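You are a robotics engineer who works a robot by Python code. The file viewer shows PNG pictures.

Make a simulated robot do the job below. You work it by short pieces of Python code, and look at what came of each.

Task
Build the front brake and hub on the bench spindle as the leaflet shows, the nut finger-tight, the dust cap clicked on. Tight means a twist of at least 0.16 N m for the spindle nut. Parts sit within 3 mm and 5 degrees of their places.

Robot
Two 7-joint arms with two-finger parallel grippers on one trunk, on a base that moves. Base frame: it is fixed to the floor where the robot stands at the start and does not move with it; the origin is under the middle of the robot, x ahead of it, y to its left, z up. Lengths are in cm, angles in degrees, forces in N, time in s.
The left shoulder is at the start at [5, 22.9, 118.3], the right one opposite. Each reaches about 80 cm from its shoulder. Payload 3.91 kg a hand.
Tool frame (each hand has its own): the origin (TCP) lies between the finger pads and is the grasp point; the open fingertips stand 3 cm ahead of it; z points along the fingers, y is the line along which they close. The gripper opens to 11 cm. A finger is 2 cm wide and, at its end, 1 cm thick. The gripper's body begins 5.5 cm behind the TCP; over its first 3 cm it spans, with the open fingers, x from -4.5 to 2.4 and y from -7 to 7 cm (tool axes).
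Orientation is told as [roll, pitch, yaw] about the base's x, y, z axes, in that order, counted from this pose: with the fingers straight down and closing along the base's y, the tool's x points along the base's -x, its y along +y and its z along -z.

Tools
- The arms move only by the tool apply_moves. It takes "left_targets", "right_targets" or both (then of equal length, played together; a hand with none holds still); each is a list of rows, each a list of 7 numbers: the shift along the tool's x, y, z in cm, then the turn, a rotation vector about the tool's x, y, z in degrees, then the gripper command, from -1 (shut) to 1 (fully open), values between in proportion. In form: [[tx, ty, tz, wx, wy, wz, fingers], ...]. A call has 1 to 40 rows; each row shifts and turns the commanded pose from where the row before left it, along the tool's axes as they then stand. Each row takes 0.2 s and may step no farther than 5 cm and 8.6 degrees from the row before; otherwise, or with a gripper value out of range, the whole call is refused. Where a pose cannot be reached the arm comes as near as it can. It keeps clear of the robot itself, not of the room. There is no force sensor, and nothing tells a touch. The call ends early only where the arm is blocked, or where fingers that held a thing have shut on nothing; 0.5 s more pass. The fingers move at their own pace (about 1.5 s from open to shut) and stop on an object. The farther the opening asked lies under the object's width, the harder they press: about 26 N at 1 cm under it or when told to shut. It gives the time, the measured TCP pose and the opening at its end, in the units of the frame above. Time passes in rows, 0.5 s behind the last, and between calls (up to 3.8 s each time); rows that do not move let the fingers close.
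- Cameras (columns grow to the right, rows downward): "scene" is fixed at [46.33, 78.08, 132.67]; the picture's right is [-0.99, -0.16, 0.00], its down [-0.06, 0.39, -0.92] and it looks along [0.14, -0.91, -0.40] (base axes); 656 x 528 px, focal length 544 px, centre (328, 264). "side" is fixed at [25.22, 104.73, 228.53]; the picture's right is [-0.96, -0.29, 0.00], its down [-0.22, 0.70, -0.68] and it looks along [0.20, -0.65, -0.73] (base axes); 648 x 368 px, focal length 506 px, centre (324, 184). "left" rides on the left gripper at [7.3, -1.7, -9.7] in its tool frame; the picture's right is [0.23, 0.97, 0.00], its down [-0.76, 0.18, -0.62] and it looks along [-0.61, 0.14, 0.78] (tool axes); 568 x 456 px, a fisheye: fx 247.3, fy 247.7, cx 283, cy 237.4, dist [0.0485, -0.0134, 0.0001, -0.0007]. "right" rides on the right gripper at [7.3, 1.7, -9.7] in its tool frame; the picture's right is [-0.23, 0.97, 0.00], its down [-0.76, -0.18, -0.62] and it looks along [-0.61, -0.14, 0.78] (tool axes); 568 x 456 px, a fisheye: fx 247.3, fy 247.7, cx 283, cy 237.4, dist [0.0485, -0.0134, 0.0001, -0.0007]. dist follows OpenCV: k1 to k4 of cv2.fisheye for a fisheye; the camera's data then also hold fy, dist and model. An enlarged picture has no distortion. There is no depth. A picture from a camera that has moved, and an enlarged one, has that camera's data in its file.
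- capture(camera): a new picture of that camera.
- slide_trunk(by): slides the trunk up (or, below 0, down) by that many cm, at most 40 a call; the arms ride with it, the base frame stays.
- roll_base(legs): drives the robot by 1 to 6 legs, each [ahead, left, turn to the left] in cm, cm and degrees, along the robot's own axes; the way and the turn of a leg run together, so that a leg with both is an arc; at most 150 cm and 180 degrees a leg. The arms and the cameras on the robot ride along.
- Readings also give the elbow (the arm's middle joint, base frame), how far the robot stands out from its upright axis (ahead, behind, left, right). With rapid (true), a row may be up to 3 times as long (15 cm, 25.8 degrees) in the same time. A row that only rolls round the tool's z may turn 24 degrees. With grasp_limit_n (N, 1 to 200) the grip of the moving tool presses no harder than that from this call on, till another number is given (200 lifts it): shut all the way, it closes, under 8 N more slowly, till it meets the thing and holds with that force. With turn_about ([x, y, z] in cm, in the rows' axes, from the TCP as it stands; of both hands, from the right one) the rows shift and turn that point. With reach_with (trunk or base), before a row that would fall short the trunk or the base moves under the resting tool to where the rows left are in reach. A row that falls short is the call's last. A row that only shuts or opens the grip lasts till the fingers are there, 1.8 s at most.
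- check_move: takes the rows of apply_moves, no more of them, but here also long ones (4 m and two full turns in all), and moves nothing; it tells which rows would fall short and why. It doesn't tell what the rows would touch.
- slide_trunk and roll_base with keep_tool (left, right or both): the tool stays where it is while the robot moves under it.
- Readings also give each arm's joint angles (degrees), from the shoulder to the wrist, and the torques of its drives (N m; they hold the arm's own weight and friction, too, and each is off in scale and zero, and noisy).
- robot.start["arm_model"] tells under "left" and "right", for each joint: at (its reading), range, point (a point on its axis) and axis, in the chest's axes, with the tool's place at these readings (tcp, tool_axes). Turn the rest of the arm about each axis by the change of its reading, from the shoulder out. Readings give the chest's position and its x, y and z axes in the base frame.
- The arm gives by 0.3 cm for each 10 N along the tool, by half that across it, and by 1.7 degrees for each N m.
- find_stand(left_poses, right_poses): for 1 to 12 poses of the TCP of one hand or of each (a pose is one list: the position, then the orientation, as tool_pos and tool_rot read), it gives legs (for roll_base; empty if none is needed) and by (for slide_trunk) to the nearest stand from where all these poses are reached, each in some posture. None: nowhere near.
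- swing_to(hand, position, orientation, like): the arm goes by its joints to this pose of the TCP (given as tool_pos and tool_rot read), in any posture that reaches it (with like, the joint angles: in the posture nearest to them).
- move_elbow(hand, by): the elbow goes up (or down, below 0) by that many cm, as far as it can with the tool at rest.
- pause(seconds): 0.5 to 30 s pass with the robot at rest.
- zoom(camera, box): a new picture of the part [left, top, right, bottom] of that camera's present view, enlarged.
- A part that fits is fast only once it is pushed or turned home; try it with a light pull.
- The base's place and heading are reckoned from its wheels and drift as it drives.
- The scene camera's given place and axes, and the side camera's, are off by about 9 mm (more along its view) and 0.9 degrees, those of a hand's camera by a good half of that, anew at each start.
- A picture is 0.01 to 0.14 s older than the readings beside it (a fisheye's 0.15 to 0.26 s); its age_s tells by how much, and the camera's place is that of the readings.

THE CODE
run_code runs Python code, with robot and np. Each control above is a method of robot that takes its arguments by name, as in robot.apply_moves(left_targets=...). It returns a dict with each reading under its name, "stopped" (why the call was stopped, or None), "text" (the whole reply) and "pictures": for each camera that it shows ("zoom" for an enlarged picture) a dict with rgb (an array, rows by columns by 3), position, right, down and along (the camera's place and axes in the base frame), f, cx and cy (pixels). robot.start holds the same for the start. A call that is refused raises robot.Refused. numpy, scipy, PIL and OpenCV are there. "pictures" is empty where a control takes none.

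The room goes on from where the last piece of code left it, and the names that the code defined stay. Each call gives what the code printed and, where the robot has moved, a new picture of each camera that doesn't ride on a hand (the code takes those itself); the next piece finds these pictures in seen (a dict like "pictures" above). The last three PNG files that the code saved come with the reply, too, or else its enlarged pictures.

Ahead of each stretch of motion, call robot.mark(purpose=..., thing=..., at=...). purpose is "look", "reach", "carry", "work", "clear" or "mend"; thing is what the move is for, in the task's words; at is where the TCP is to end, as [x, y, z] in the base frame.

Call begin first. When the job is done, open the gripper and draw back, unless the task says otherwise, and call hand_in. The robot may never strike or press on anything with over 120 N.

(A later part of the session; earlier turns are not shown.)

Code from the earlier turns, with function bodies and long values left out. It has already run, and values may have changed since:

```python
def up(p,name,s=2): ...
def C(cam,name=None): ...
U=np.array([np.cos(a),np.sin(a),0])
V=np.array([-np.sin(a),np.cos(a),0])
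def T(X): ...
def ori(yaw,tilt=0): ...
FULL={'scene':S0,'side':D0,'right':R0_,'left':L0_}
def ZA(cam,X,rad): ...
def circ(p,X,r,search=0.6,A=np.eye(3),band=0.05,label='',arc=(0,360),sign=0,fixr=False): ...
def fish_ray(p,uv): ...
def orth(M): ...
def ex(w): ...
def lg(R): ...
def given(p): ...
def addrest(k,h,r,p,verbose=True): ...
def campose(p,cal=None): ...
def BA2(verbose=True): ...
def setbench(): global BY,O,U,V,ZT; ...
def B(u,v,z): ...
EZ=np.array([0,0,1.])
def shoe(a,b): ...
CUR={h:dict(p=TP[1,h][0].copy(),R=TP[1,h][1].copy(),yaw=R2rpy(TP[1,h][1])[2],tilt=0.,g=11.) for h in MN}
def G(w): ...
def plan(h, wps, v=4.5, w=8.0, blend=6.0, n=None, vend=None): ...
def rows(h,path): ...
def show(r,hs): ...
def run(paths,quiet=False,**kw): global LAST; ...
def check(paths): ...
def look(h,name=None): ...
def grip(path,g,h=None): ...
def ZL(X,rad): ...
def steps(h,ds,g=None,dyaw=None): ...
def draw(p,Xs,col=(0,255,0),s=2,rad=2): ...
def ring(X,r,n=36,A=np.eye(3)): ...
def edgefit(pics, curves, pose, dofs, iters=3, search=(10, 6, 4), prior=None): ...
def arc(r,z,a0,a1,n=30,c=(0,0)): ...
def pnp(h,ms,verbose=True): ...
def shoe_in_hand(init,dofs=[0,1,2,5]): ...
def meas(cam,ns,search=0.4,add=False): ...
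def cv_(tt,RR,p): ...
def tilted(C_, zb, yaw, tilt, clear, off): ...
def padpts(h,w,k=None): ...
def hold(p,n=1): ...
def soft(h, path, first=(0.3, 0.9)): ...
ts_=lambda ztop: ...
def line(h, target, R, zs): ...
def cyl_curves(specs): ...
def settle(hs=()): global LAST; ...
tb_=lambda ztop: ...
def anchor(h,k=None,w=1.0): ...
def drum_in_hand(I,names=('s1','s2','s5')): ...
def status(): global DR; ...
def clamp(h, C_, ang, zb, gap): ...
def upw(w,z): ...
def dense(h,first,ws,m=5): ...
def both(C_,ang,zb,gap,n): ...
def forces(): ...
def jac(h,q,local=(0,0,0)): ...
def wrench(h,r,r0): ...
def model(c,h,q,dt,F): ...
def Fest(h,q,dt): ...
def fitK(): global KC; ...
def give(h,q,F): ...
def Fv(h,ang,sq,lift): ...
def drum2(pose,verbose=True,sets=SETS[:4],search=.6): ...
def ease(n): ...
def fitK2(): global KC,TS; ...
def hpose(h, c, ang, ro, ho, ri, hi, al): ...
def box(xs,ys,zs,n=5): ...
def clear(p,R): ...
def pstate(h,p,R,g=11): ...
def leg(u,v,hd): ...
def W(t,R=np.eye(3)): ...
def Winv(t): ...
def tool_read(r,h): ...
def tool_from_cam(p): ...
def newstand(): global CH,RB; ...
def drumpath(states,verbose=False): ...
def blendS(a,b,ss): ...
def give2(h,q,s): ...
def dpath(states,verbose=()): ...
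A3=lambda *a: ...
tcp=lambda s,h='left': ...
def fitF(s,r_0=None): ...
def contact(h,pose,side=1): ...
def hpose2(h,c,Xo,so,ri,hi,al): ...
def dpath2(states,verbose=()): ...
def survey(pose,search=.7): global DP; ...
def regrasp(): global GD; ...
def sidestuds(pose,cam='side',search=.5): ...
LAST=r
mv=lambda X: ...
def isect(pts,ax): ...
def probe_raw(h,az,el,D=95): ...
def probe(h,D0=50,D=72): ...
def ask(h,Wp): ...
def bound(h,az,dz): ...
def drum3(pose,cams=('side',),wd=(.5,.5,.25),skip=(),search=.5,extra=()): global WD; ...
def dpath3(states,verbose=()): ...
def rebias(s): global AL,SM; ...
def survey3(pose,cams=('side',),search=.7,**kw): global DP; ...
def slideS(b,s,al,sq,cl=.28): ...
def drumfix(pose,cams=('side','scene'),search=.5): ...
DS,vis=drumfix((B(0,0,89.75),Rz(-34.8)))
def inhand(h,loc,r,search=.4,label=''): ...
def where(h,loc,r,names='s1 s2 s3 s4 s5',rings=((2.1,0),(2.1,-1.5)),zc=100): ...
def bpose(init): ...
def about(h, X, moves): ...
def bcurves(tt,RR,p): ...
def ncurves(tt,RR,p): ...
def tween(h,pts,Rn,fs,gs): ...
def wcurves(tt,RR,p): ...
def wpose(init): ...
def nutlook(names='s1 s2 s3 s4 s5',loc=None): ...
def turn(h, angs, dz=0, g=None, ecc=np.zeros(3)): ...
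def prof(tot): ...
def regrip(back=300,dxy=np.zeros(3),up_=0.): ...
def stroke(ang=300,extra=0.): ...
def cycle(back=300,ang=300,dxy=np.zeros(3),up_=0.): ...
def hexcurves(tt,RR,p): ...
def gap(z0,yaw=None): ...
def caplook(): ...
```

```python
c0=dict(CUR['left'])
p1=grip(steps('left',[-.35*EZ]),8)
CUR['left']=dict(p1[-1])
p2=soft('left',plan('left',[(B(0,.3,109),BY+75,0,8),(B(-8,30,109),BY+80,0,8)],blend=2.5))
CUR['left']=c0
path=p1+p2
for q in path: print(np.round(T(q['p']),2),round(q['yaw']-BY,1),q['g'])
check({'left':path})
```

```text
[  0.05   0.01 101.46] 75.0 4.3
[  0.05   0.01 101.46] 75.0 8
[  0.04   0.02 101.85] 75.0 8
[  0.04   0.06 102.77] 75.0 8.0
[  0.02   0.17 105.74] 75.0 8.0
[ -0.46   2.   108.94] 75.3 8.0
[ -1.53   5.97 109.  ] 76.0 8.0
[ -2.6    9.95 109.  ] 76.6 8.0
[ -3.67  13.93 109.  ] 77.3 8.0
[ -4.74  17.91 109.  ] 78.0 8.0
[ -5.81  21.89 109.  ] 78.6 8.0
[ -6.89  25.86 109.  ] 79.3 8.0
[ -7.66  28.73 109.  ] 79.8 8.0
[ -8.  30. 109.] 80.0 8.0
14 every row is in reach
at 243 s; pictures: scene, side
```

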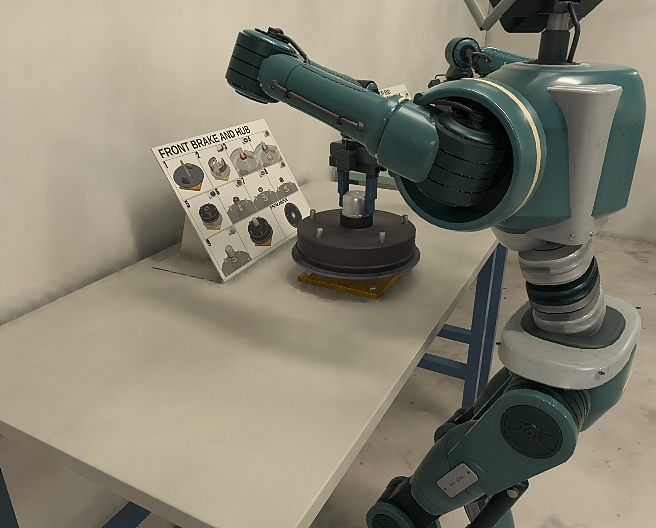

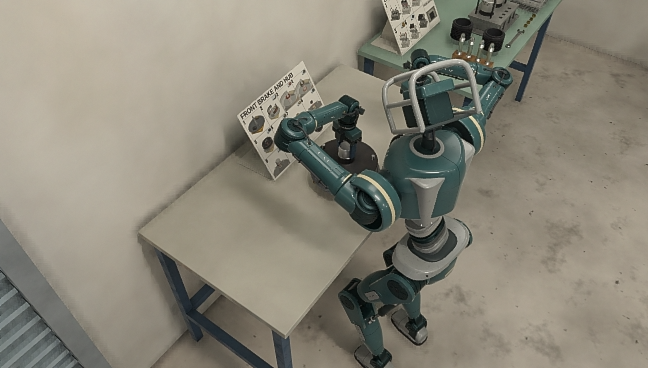

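```python
robot.mark(purpose='clear',thing='dust cap',at=[float(x) for x in Winv(path[-1]['p'])])
r=run({'left':path})
print(r['text'])
```

```text
t 246.1 stopped None chest [25.48, -5.85, 117.88]
left bench [ -7.83  29.44 109.02] d [-0.02 -0.59  0.02] drot [ 0.13 -0.18 -0.45] grip 8.03 
  q [125.9, 72.1, -100.2, 144.0, -64.2, 95.6, -17.9] tau [5.92, -5.48, 3.75, -3.63, -0.04, 0.09, 0.08] elbow [-13.4   58.85 124.08]
time: 246.1
left_tool_pos: [59.21, 3.07, 109.02]
left_tool_rot: [-0.1, -0.2, 61.1]
left_grip_width: 8.03
left_joint angles: [125.9, 72.1, -100.2, 144.0, -64.2, 95.6, -17.9]
left_joint torques: [5.92, -5.48, 3.75, -3.63, -0.04, 0.09, 0.08]
left_elbow: [63.3, 32.65, 124.08]
left hand out of reach, approached as far as the arm can: row 14 (row 14: joint 4 at its end (1 is at the shoulder); short by 0.7 cm and 0.0 degrees)
right_tool_pos: [37.65, -51.16, 108.37]
right_tool_rot: [0.1, 0.0, 141.5]
right_grip_width: 5.89
right_joint angles: [101.7, 82.0, -82.4, 126.3, -77.0, 104.5, 55.7]
right_joint torques: [5.82, -1.3, 5.88, 0.26, -0.11, -0.12, 0.0]
right_elbow: [9.47, -57.93, 119.38]
left joints allow a turn about the tool's z of: [150.0, -190.0]
trunk travel left (down, up): [-39.9, 10.4]
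robot x, y, heading: [25.36, -5.9, -28.9]
stands out: [42.3, 29.5, 57.6, 59.7]
chest position: [25.48, -5.85, 117.88]
chest axes: [[0.8764, -0.4816, -0.0001], [0.4816, 0.8764, 0.0002], [0.0001, -0.0002, 1.0]]
at 246 s; pictures: scene, side
```

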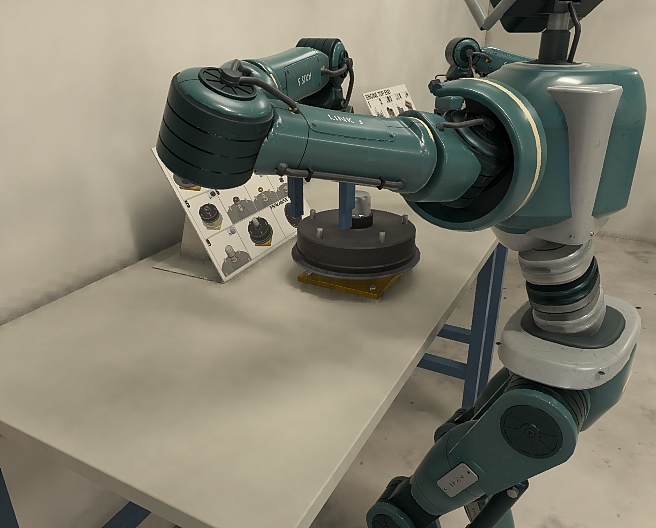

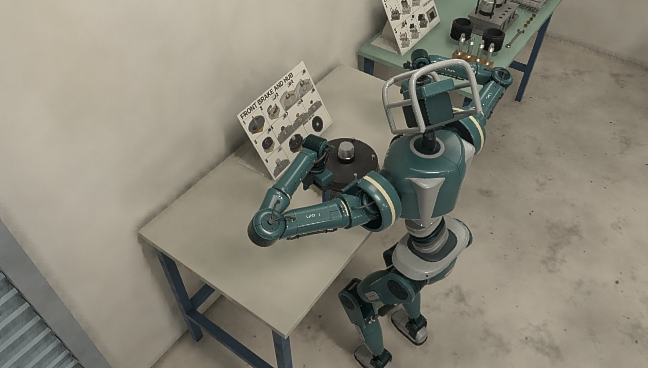

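```python
for cam in ['scene','side']:
    FULL[cam]=C(cam)
a=ZA('scene',B(0,0,96),17); b=ZA('side',B(0,0,98),17)
up(a,'a.png',2); up(b,'b.png',2)
look('right','r.png')
try:
    print(drumfix(DS))
except Exception as e: print('drumfix',e)
up(a,'a.png',2); up(b,'b.png',2)
```

```text
3), dtype=uint8), array([[[74, 71, 65],
        [73, 70, 64],
        [73, 70, 64],
        ...,
        [58, 56, 52],
        [58, 56, 52],
        [58, 56, 52]],

       [[74, 71, 65],
        [74, 71, 65],
        [73, 70, 64],
        ...,
        [57, 55, 52],
        [57, 56, 52],
        [57, 56, 52]],

       [[75, 72, 66],
        [74, 71, 65],
        [74, 71, 65],
        ...,
        [57, 55, 52],
        [57, 55, 52],
        [57, 55, 52]],

       ...,

       [[52, 51, 47],
        [52, 51, 47],
        [53, 51, 47],
        ...,
        [49, 49, 48],
        [49, 49, 48],
        [49, 49, 48]],

       [[52, 51, 47],
        [52, 51, 47],
        [52, 51, 47],
        ...,
        [49, 49, 48],
        [49, 49, 48],
        [49, 49, 48]],

       [[52, 51, 47],
        [52, 51, 47],
        [52, 51, 47],
        ...,
        [49, 49, 48],
        [49, 49, 48],
        [49, 49, 48]]], shape=(240, 240, 3), dtype=uint8), array([[[ 9, 21, 20],
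        [ 9, 21, 20],
        [ 9, 21, 20],
        ...,
        [ 4,  5,  4],
        [ 5,  6,  5],
        [ 6,  7,  6]],

       [[ 9, 21, 20],
        [ 9, 21, 20],
        [ 9, 21, 20],
        ...,
        [ 4,  5,  4],
        [ 5,  6,  5],
        [ 6,  7,  6]],

       [[ 9, 21, 20],
        [ 9, 21, 20],
        [ 8, 21, 20],
        ...,
        [ 4,  5,  4],
        [ 5,  6,  5],
        [ 6,  7,  6]],

       ...,

       [[55, 51, 48],
        [55, 51, 48],
        [55, 51, 48],
        ...,
        [37, 43, 42],
        [38, 44, 43],
        [39, 44, 43]],

       [[56, 52, 48],
        [55, 51, 48],
        [55, 51, 48],
        ...,
        [38, 44, 43],
        [38, 45, 43],
        [39, 45, 44]],

       [[56, 52, 48],
        [56, 52, 48],
        [55, 52, 49],
        ...,
        [39, 45, 44],
        [39, 45, 44],
        [39, 45, 44]]], shape=(240, 240, 3), dtype=uint8), array([[[ 44,  68,  65],
        [ 45,  69,  66],
        [ 45,  69,  66],
        ...,
        [ 34,  47,  45],
        [ 34,  47,  45],
        [ 34,  47,  45]],

       [[ 44,  67,  64],
        [ 45,  69,  66],
        [ 46,  70,  67],
        ...,
        [ 34,  47,  45],
        [ 34,  47,  46],
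        [ 34,  47,  46]],

       [[ 42,  64,  61],
        [ 45,  67,  64],
        [ 46,  69,  66],
        ...,
        [ 34,  47,  46],
        [ 34,  47,  46],
        [ 34,  47,  46]],

       ...,

       [[ 81,  80,  75],
        [ 82,  81,  76],
        [ 82,  81,  76],
        ...,
        [ 73, 100,  96],
        [ 69,  96,  92],
        [ 63,  90,  86]],

       [[ 82,  80,  75],
        [ 83,  81,  76],
        [ 84,  82,  77],
        ...,
        [ 75, 102,  97],
        [ 70,  97,  93],
        [ 66,  93,  89]],

       [[ 82,  80,  75],
        [ 84,  82,  77],
        [ 85,  83,  78],
        ...,
        [ 76, 103,  99],
        [ 71,  98,  94],
        [ 67,  95,  91]]], shape=(240, 240, 3), dtype=uint8), array([[[ 70,  69,  62],
        [ 71,  69,  63],
        [ 71,  70,  63],
        ...,
        [ 48,  60,  69],
        [ 49,  61,  70],
        [ 49,  61,  70]],

       [[ 71,  69,  62],
        [ 71,  69,  62],
        [ 72,  70,  63],
        ...,
        [ 48,  60,  69],
        [ 49,  60,  69],
        [ 49,  61,  70]],

       [[ 71,  69,  62],
        [ 71,  69,  62],
        [ 71,  69,  62],
        ...,
        [ 48,  60,  69],
        [ 48,  60,  69],
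        [ 49,  60,  69]],

       ...,

       [[110, 108,  94],
        [109, 107,  93],
        [108, 106,  93],
        ...,
        [ 62,  62,  56],
        [ 63,  62,  56],
        [ 63,  62,  56]],

       [[111, 109,  95],
        [110, 108,  94],
        [109, 107,  93],
        ...,
        [ 62,  61,  56],
        [ 62,  62,  56],
        [ 63,  62,  56]],

       [[111, 108,  95],
        [111, 109,  95],
        [110, 108,  94],
        ...,
        [ 62,  61,  57],
        [ 62,  62,  57],
        [ 63,  62,  57]]], shape=(240, 240, 3), dtype=uint8), array([[[ 90,  91,  87],
        [ 88,  89,  86],
        [ 85,  86,  83],
        ...,
        [ 67,  65,  59],
        [ 67,  65,  59],
        [ 68,  65,  59]],

       [[ 92,  93,  89],
        [ 89,  90,  87],
        [ 87,  88,  85],
        ...,
        [ 67,  65,  59],
        [ 67,  64,  59],
        [ 67,  64,  59]],

       [[ 93,  93,  89],
        [ 91,  92,  88],
        [ 89,  89,  86],
        ...,
        [ 68,  64,  59],
        [ 67,  64,  59],
        [ 67,  64,  59]],

       ...,

       [[161, 152, 129],
        [161, 152, 129],
        [161, 152, 129],
        ...,
        [160, 151, 128],
        [160, 151, 128],
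        [159, 151, 128]],

       [[162, 153, 130],
        [161, 152, 129],
        [161, 152, 129],
        ...,
        [161, 151, 129],
        [160, 151, 128],
        [160, 151, 128]],

       [[162, 153, 130],
        [161, 153, 130],
        [161, 152, 129],
        ...,
        [161, 152, 129],
        [161, 152, 129],
        [160, 152, 129]]], shape=(240, 240, 3), dtype=uint8), array([[[94, 92, 89],
        [95, 94, 90],
        [97, 95, 91],
        ...,
        [64, 60, 56],
        [63, 59, 55],
        [62, 59, 55]],

       [[93, 91, 88],
        [94, 93, 89],
        [96, 94, 91],
        ...,
        [65, 60, 57],
        [64, 60, 56],
        [63, 60, 55]],

       [[91, 90, 87],
        [93, 92, 88],
        [94, 93, 89],
        ...,
        [65, 61, 58],
        [65, 61, 57],
        [64, 60, 56]],

       ...,

       [[62, 59, 53],
        [62, 58, 53],
        [62, 58, 53],
        ...,
        [63, 61, 55],
        [64, 62, 56],
        [64, 61, 56]],

       [[62, 59, 53],
        [62, 59, 54],
        [62, 58, 54],
        ...,
        [63, 61, 55],
        [64, 62, 56],
        [64, 62, 56]],

       [[62, 59, 54],
        [62, 59, 54],
        [62, 59, 54],
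        ...,
        [63, 61, 55],
        [64, 62, 56],
        [64, 62, 56]]], shape=(240, 240, 3), dtype=uint8), array([[[116, 112, 103],
        [118, 113, 105],
        [120, 115, 107],
        ...,
        [ 71,  70,  61],
        [ 72,  70,  61],
        [ 72,  69,  61]],

       [[114, 110, 102],
        [117, 112, 104],
        [118, 113, 105],
        ...,
        [ 71,  70,  61],
        [ 72,  70,  61],
        [ 72,  70,  61]],

       [[112, 108, 100],
        [115, 110, 102],
        [117, 112, 104],
        ...,
        [ 71,  70,  61],
        [ 71,  70,  61],
        [ 72,  70,  61]],

       ...,

       [[ 67,  64,  54],
        [ 67,  64,  54],
        [ 67,  64,  54],
        ...,
        [ 70,  65,  59],
        [ 70,  65,  59],
        [ 69,  65,  59]],

       [[ 67,  64,  54],
        [ 66,  64,  54],
        [ 66,  63,  54],
        ...,
        [ 70,  65,  59],
        [ 70,  65,  59],
        [ 69,  65,  59]],

       [[ 67,  64,  54],
        [ 67,  64,  54],
        [ 66,  63,  54],
        ...,
        [ 70,  66,  59],
        [ 70,  65,  59],
        [ 69,  65,  59]]], shape=(240, 240, 3), dtype=uint8), array([[[118, 115, 107],
        [119, 116, 108],
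        [120, 117, 109],
        ...,
        [212, 200, 177],
        [212, 200, 177],
        [212, 200, 177]],

       [[116, 113, 105],
        [118, 115, 107],
        [119, 116, 108],
        ...,
        [211, 200, 177],
        [212, 200, 177],
        [212, 200, 177]],

       [[115, 112, 104],
        [116, 113, 105],
        [118, 115, 107],
        ...,
        [211, 200, 177],
        [211, 200, 177],
        [212, 200, 177]],

       ...,

       [[181, 171, 148],
        [182, 171, 148],
        [182, 172, 148],
        ...,
        [176, 166, 145],
        [176, 166, 145],
        [176, 166, 145]],

       [[182, 172, 148],
        [182, 172, 149],
        [182, 172, 149],
        ...,
        [177, 167, 145],
        [176, 166, 145],
        [176, 166, 145]],

       [[182, 172, 148],
        [183, 172, 149],
        [183, 172, 149],
        ...,
        [177, 167, 145],
        [177, 167, 145],
        [176, 166, 145]]], shape=(240, 240, 3), dtype=uint8)])
at 246 s; pictures: r.png, a.png, b.png
```

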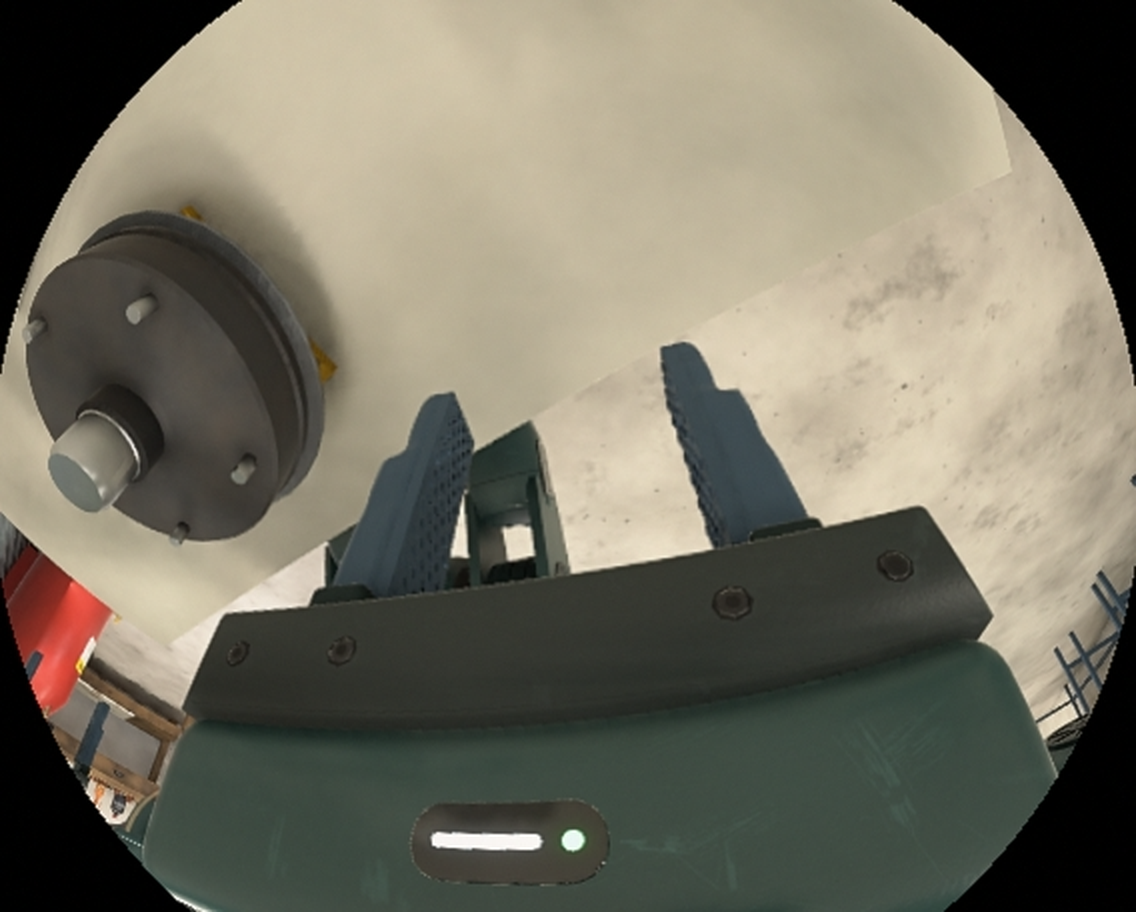

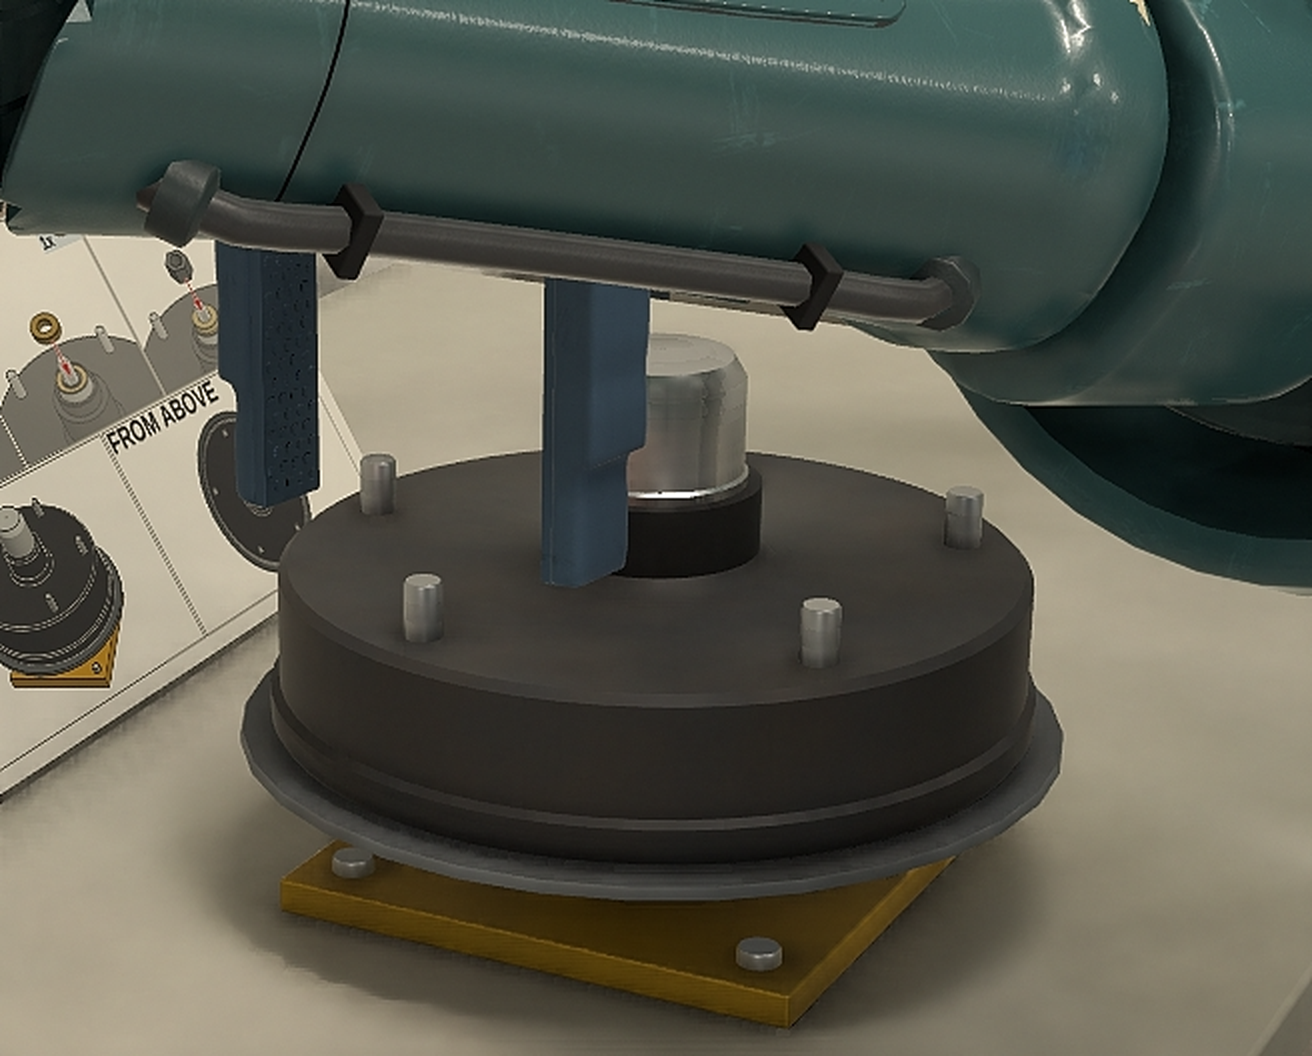

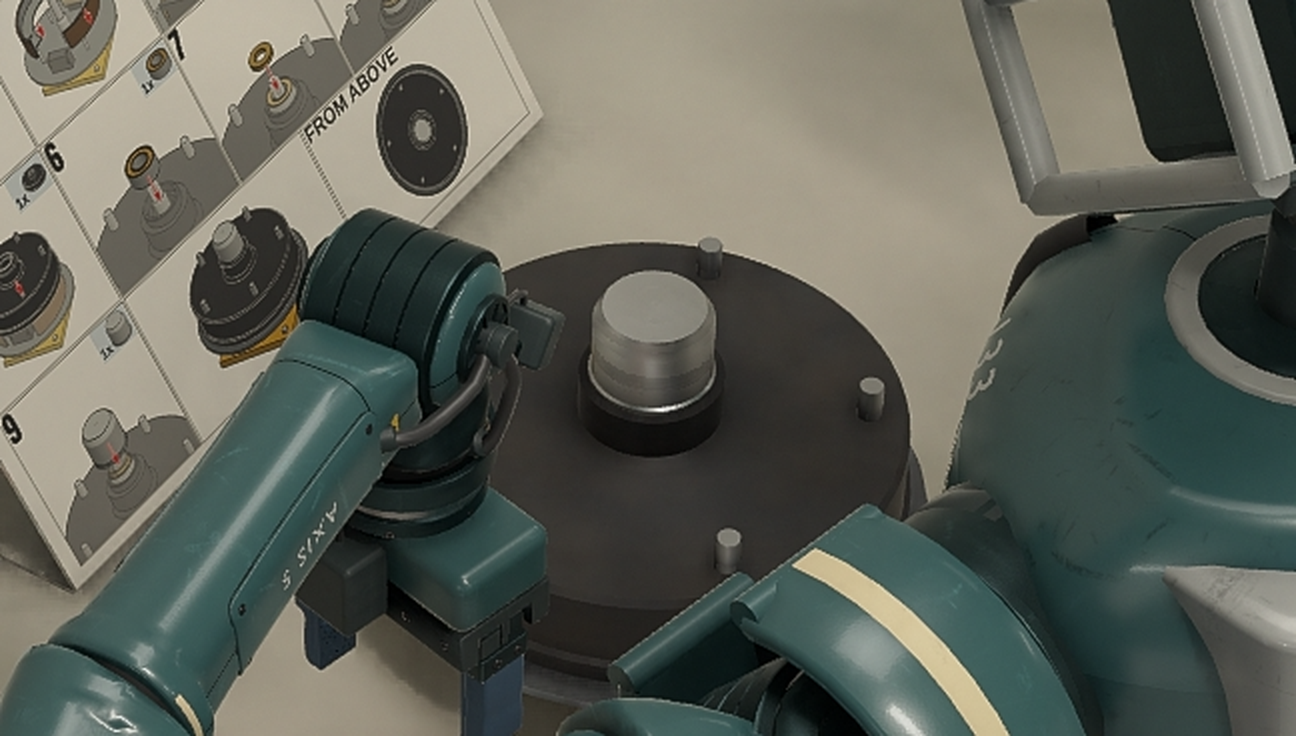

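```python
print('before',DS)
o=drumfix(DS)
print('now',o[0])
```

```text
before (array([ 57.38, -27.49,  89.69]), array([[ 0.82,  0.57, -0.  ],
       [-0.57,  0.82, -0.  ],
       [-0.  ,  0.  ,  1.  ]]))
drum [-0.   -0.08 89.69] tilt(u,v) [0.09 0.03] rot -35.0 [('side', 's1', 0.5), ('side', 's2', 0.9), ('side', 's3', 0.6), ('side', 's4', 12.0), ('side', 's5', 30.9), ('scene', 's1', 10.5), ('scene', 's2', 1.1), ('scene', 's3', 0.7), ('scene', 's4', 0.3), ('scene', 's5', 1.4)]
now (array([ 57.38, -27.5 ,  89.69]), array([[ 0.82,  0.57, -0.  ],
       [-0.57,  0.82, -0.  ],
       [-0.  ,  0.  ,  1.  ]]))
at 246 s; pictures: 1366_zoom.png, 1367_zoom.png, 1368_zoom.png
```

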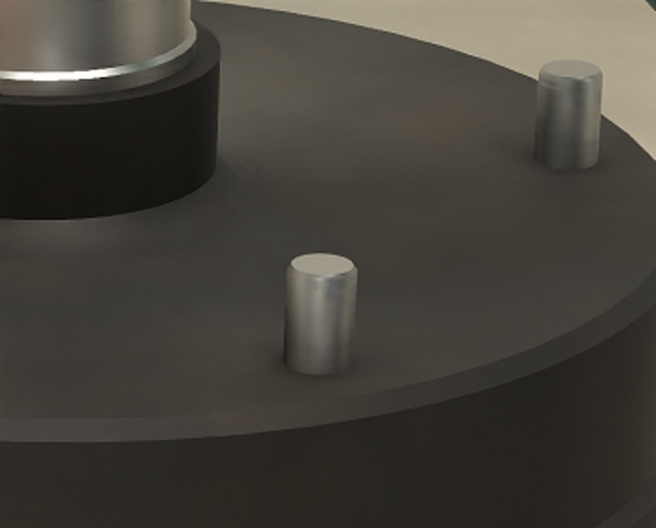

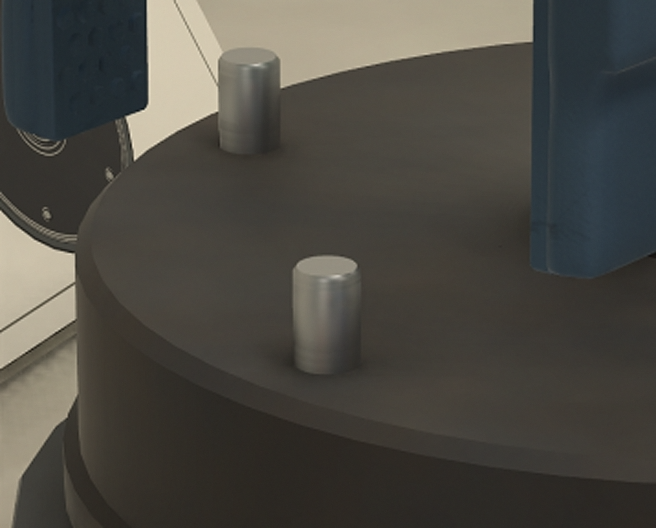

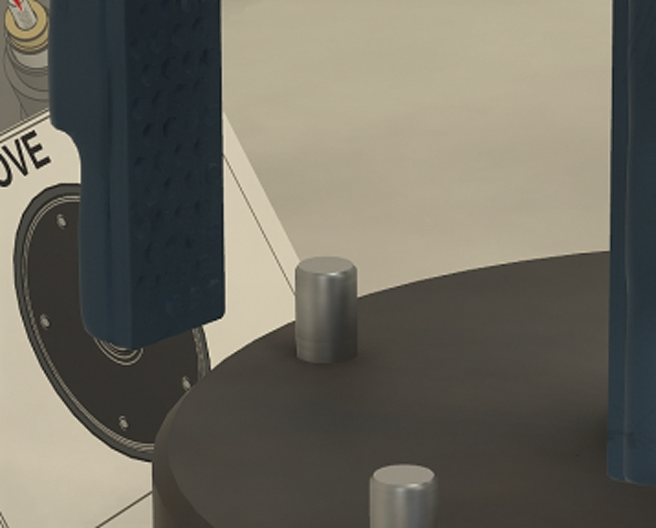

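Request:
hand_in()

```text
Handed in.
```

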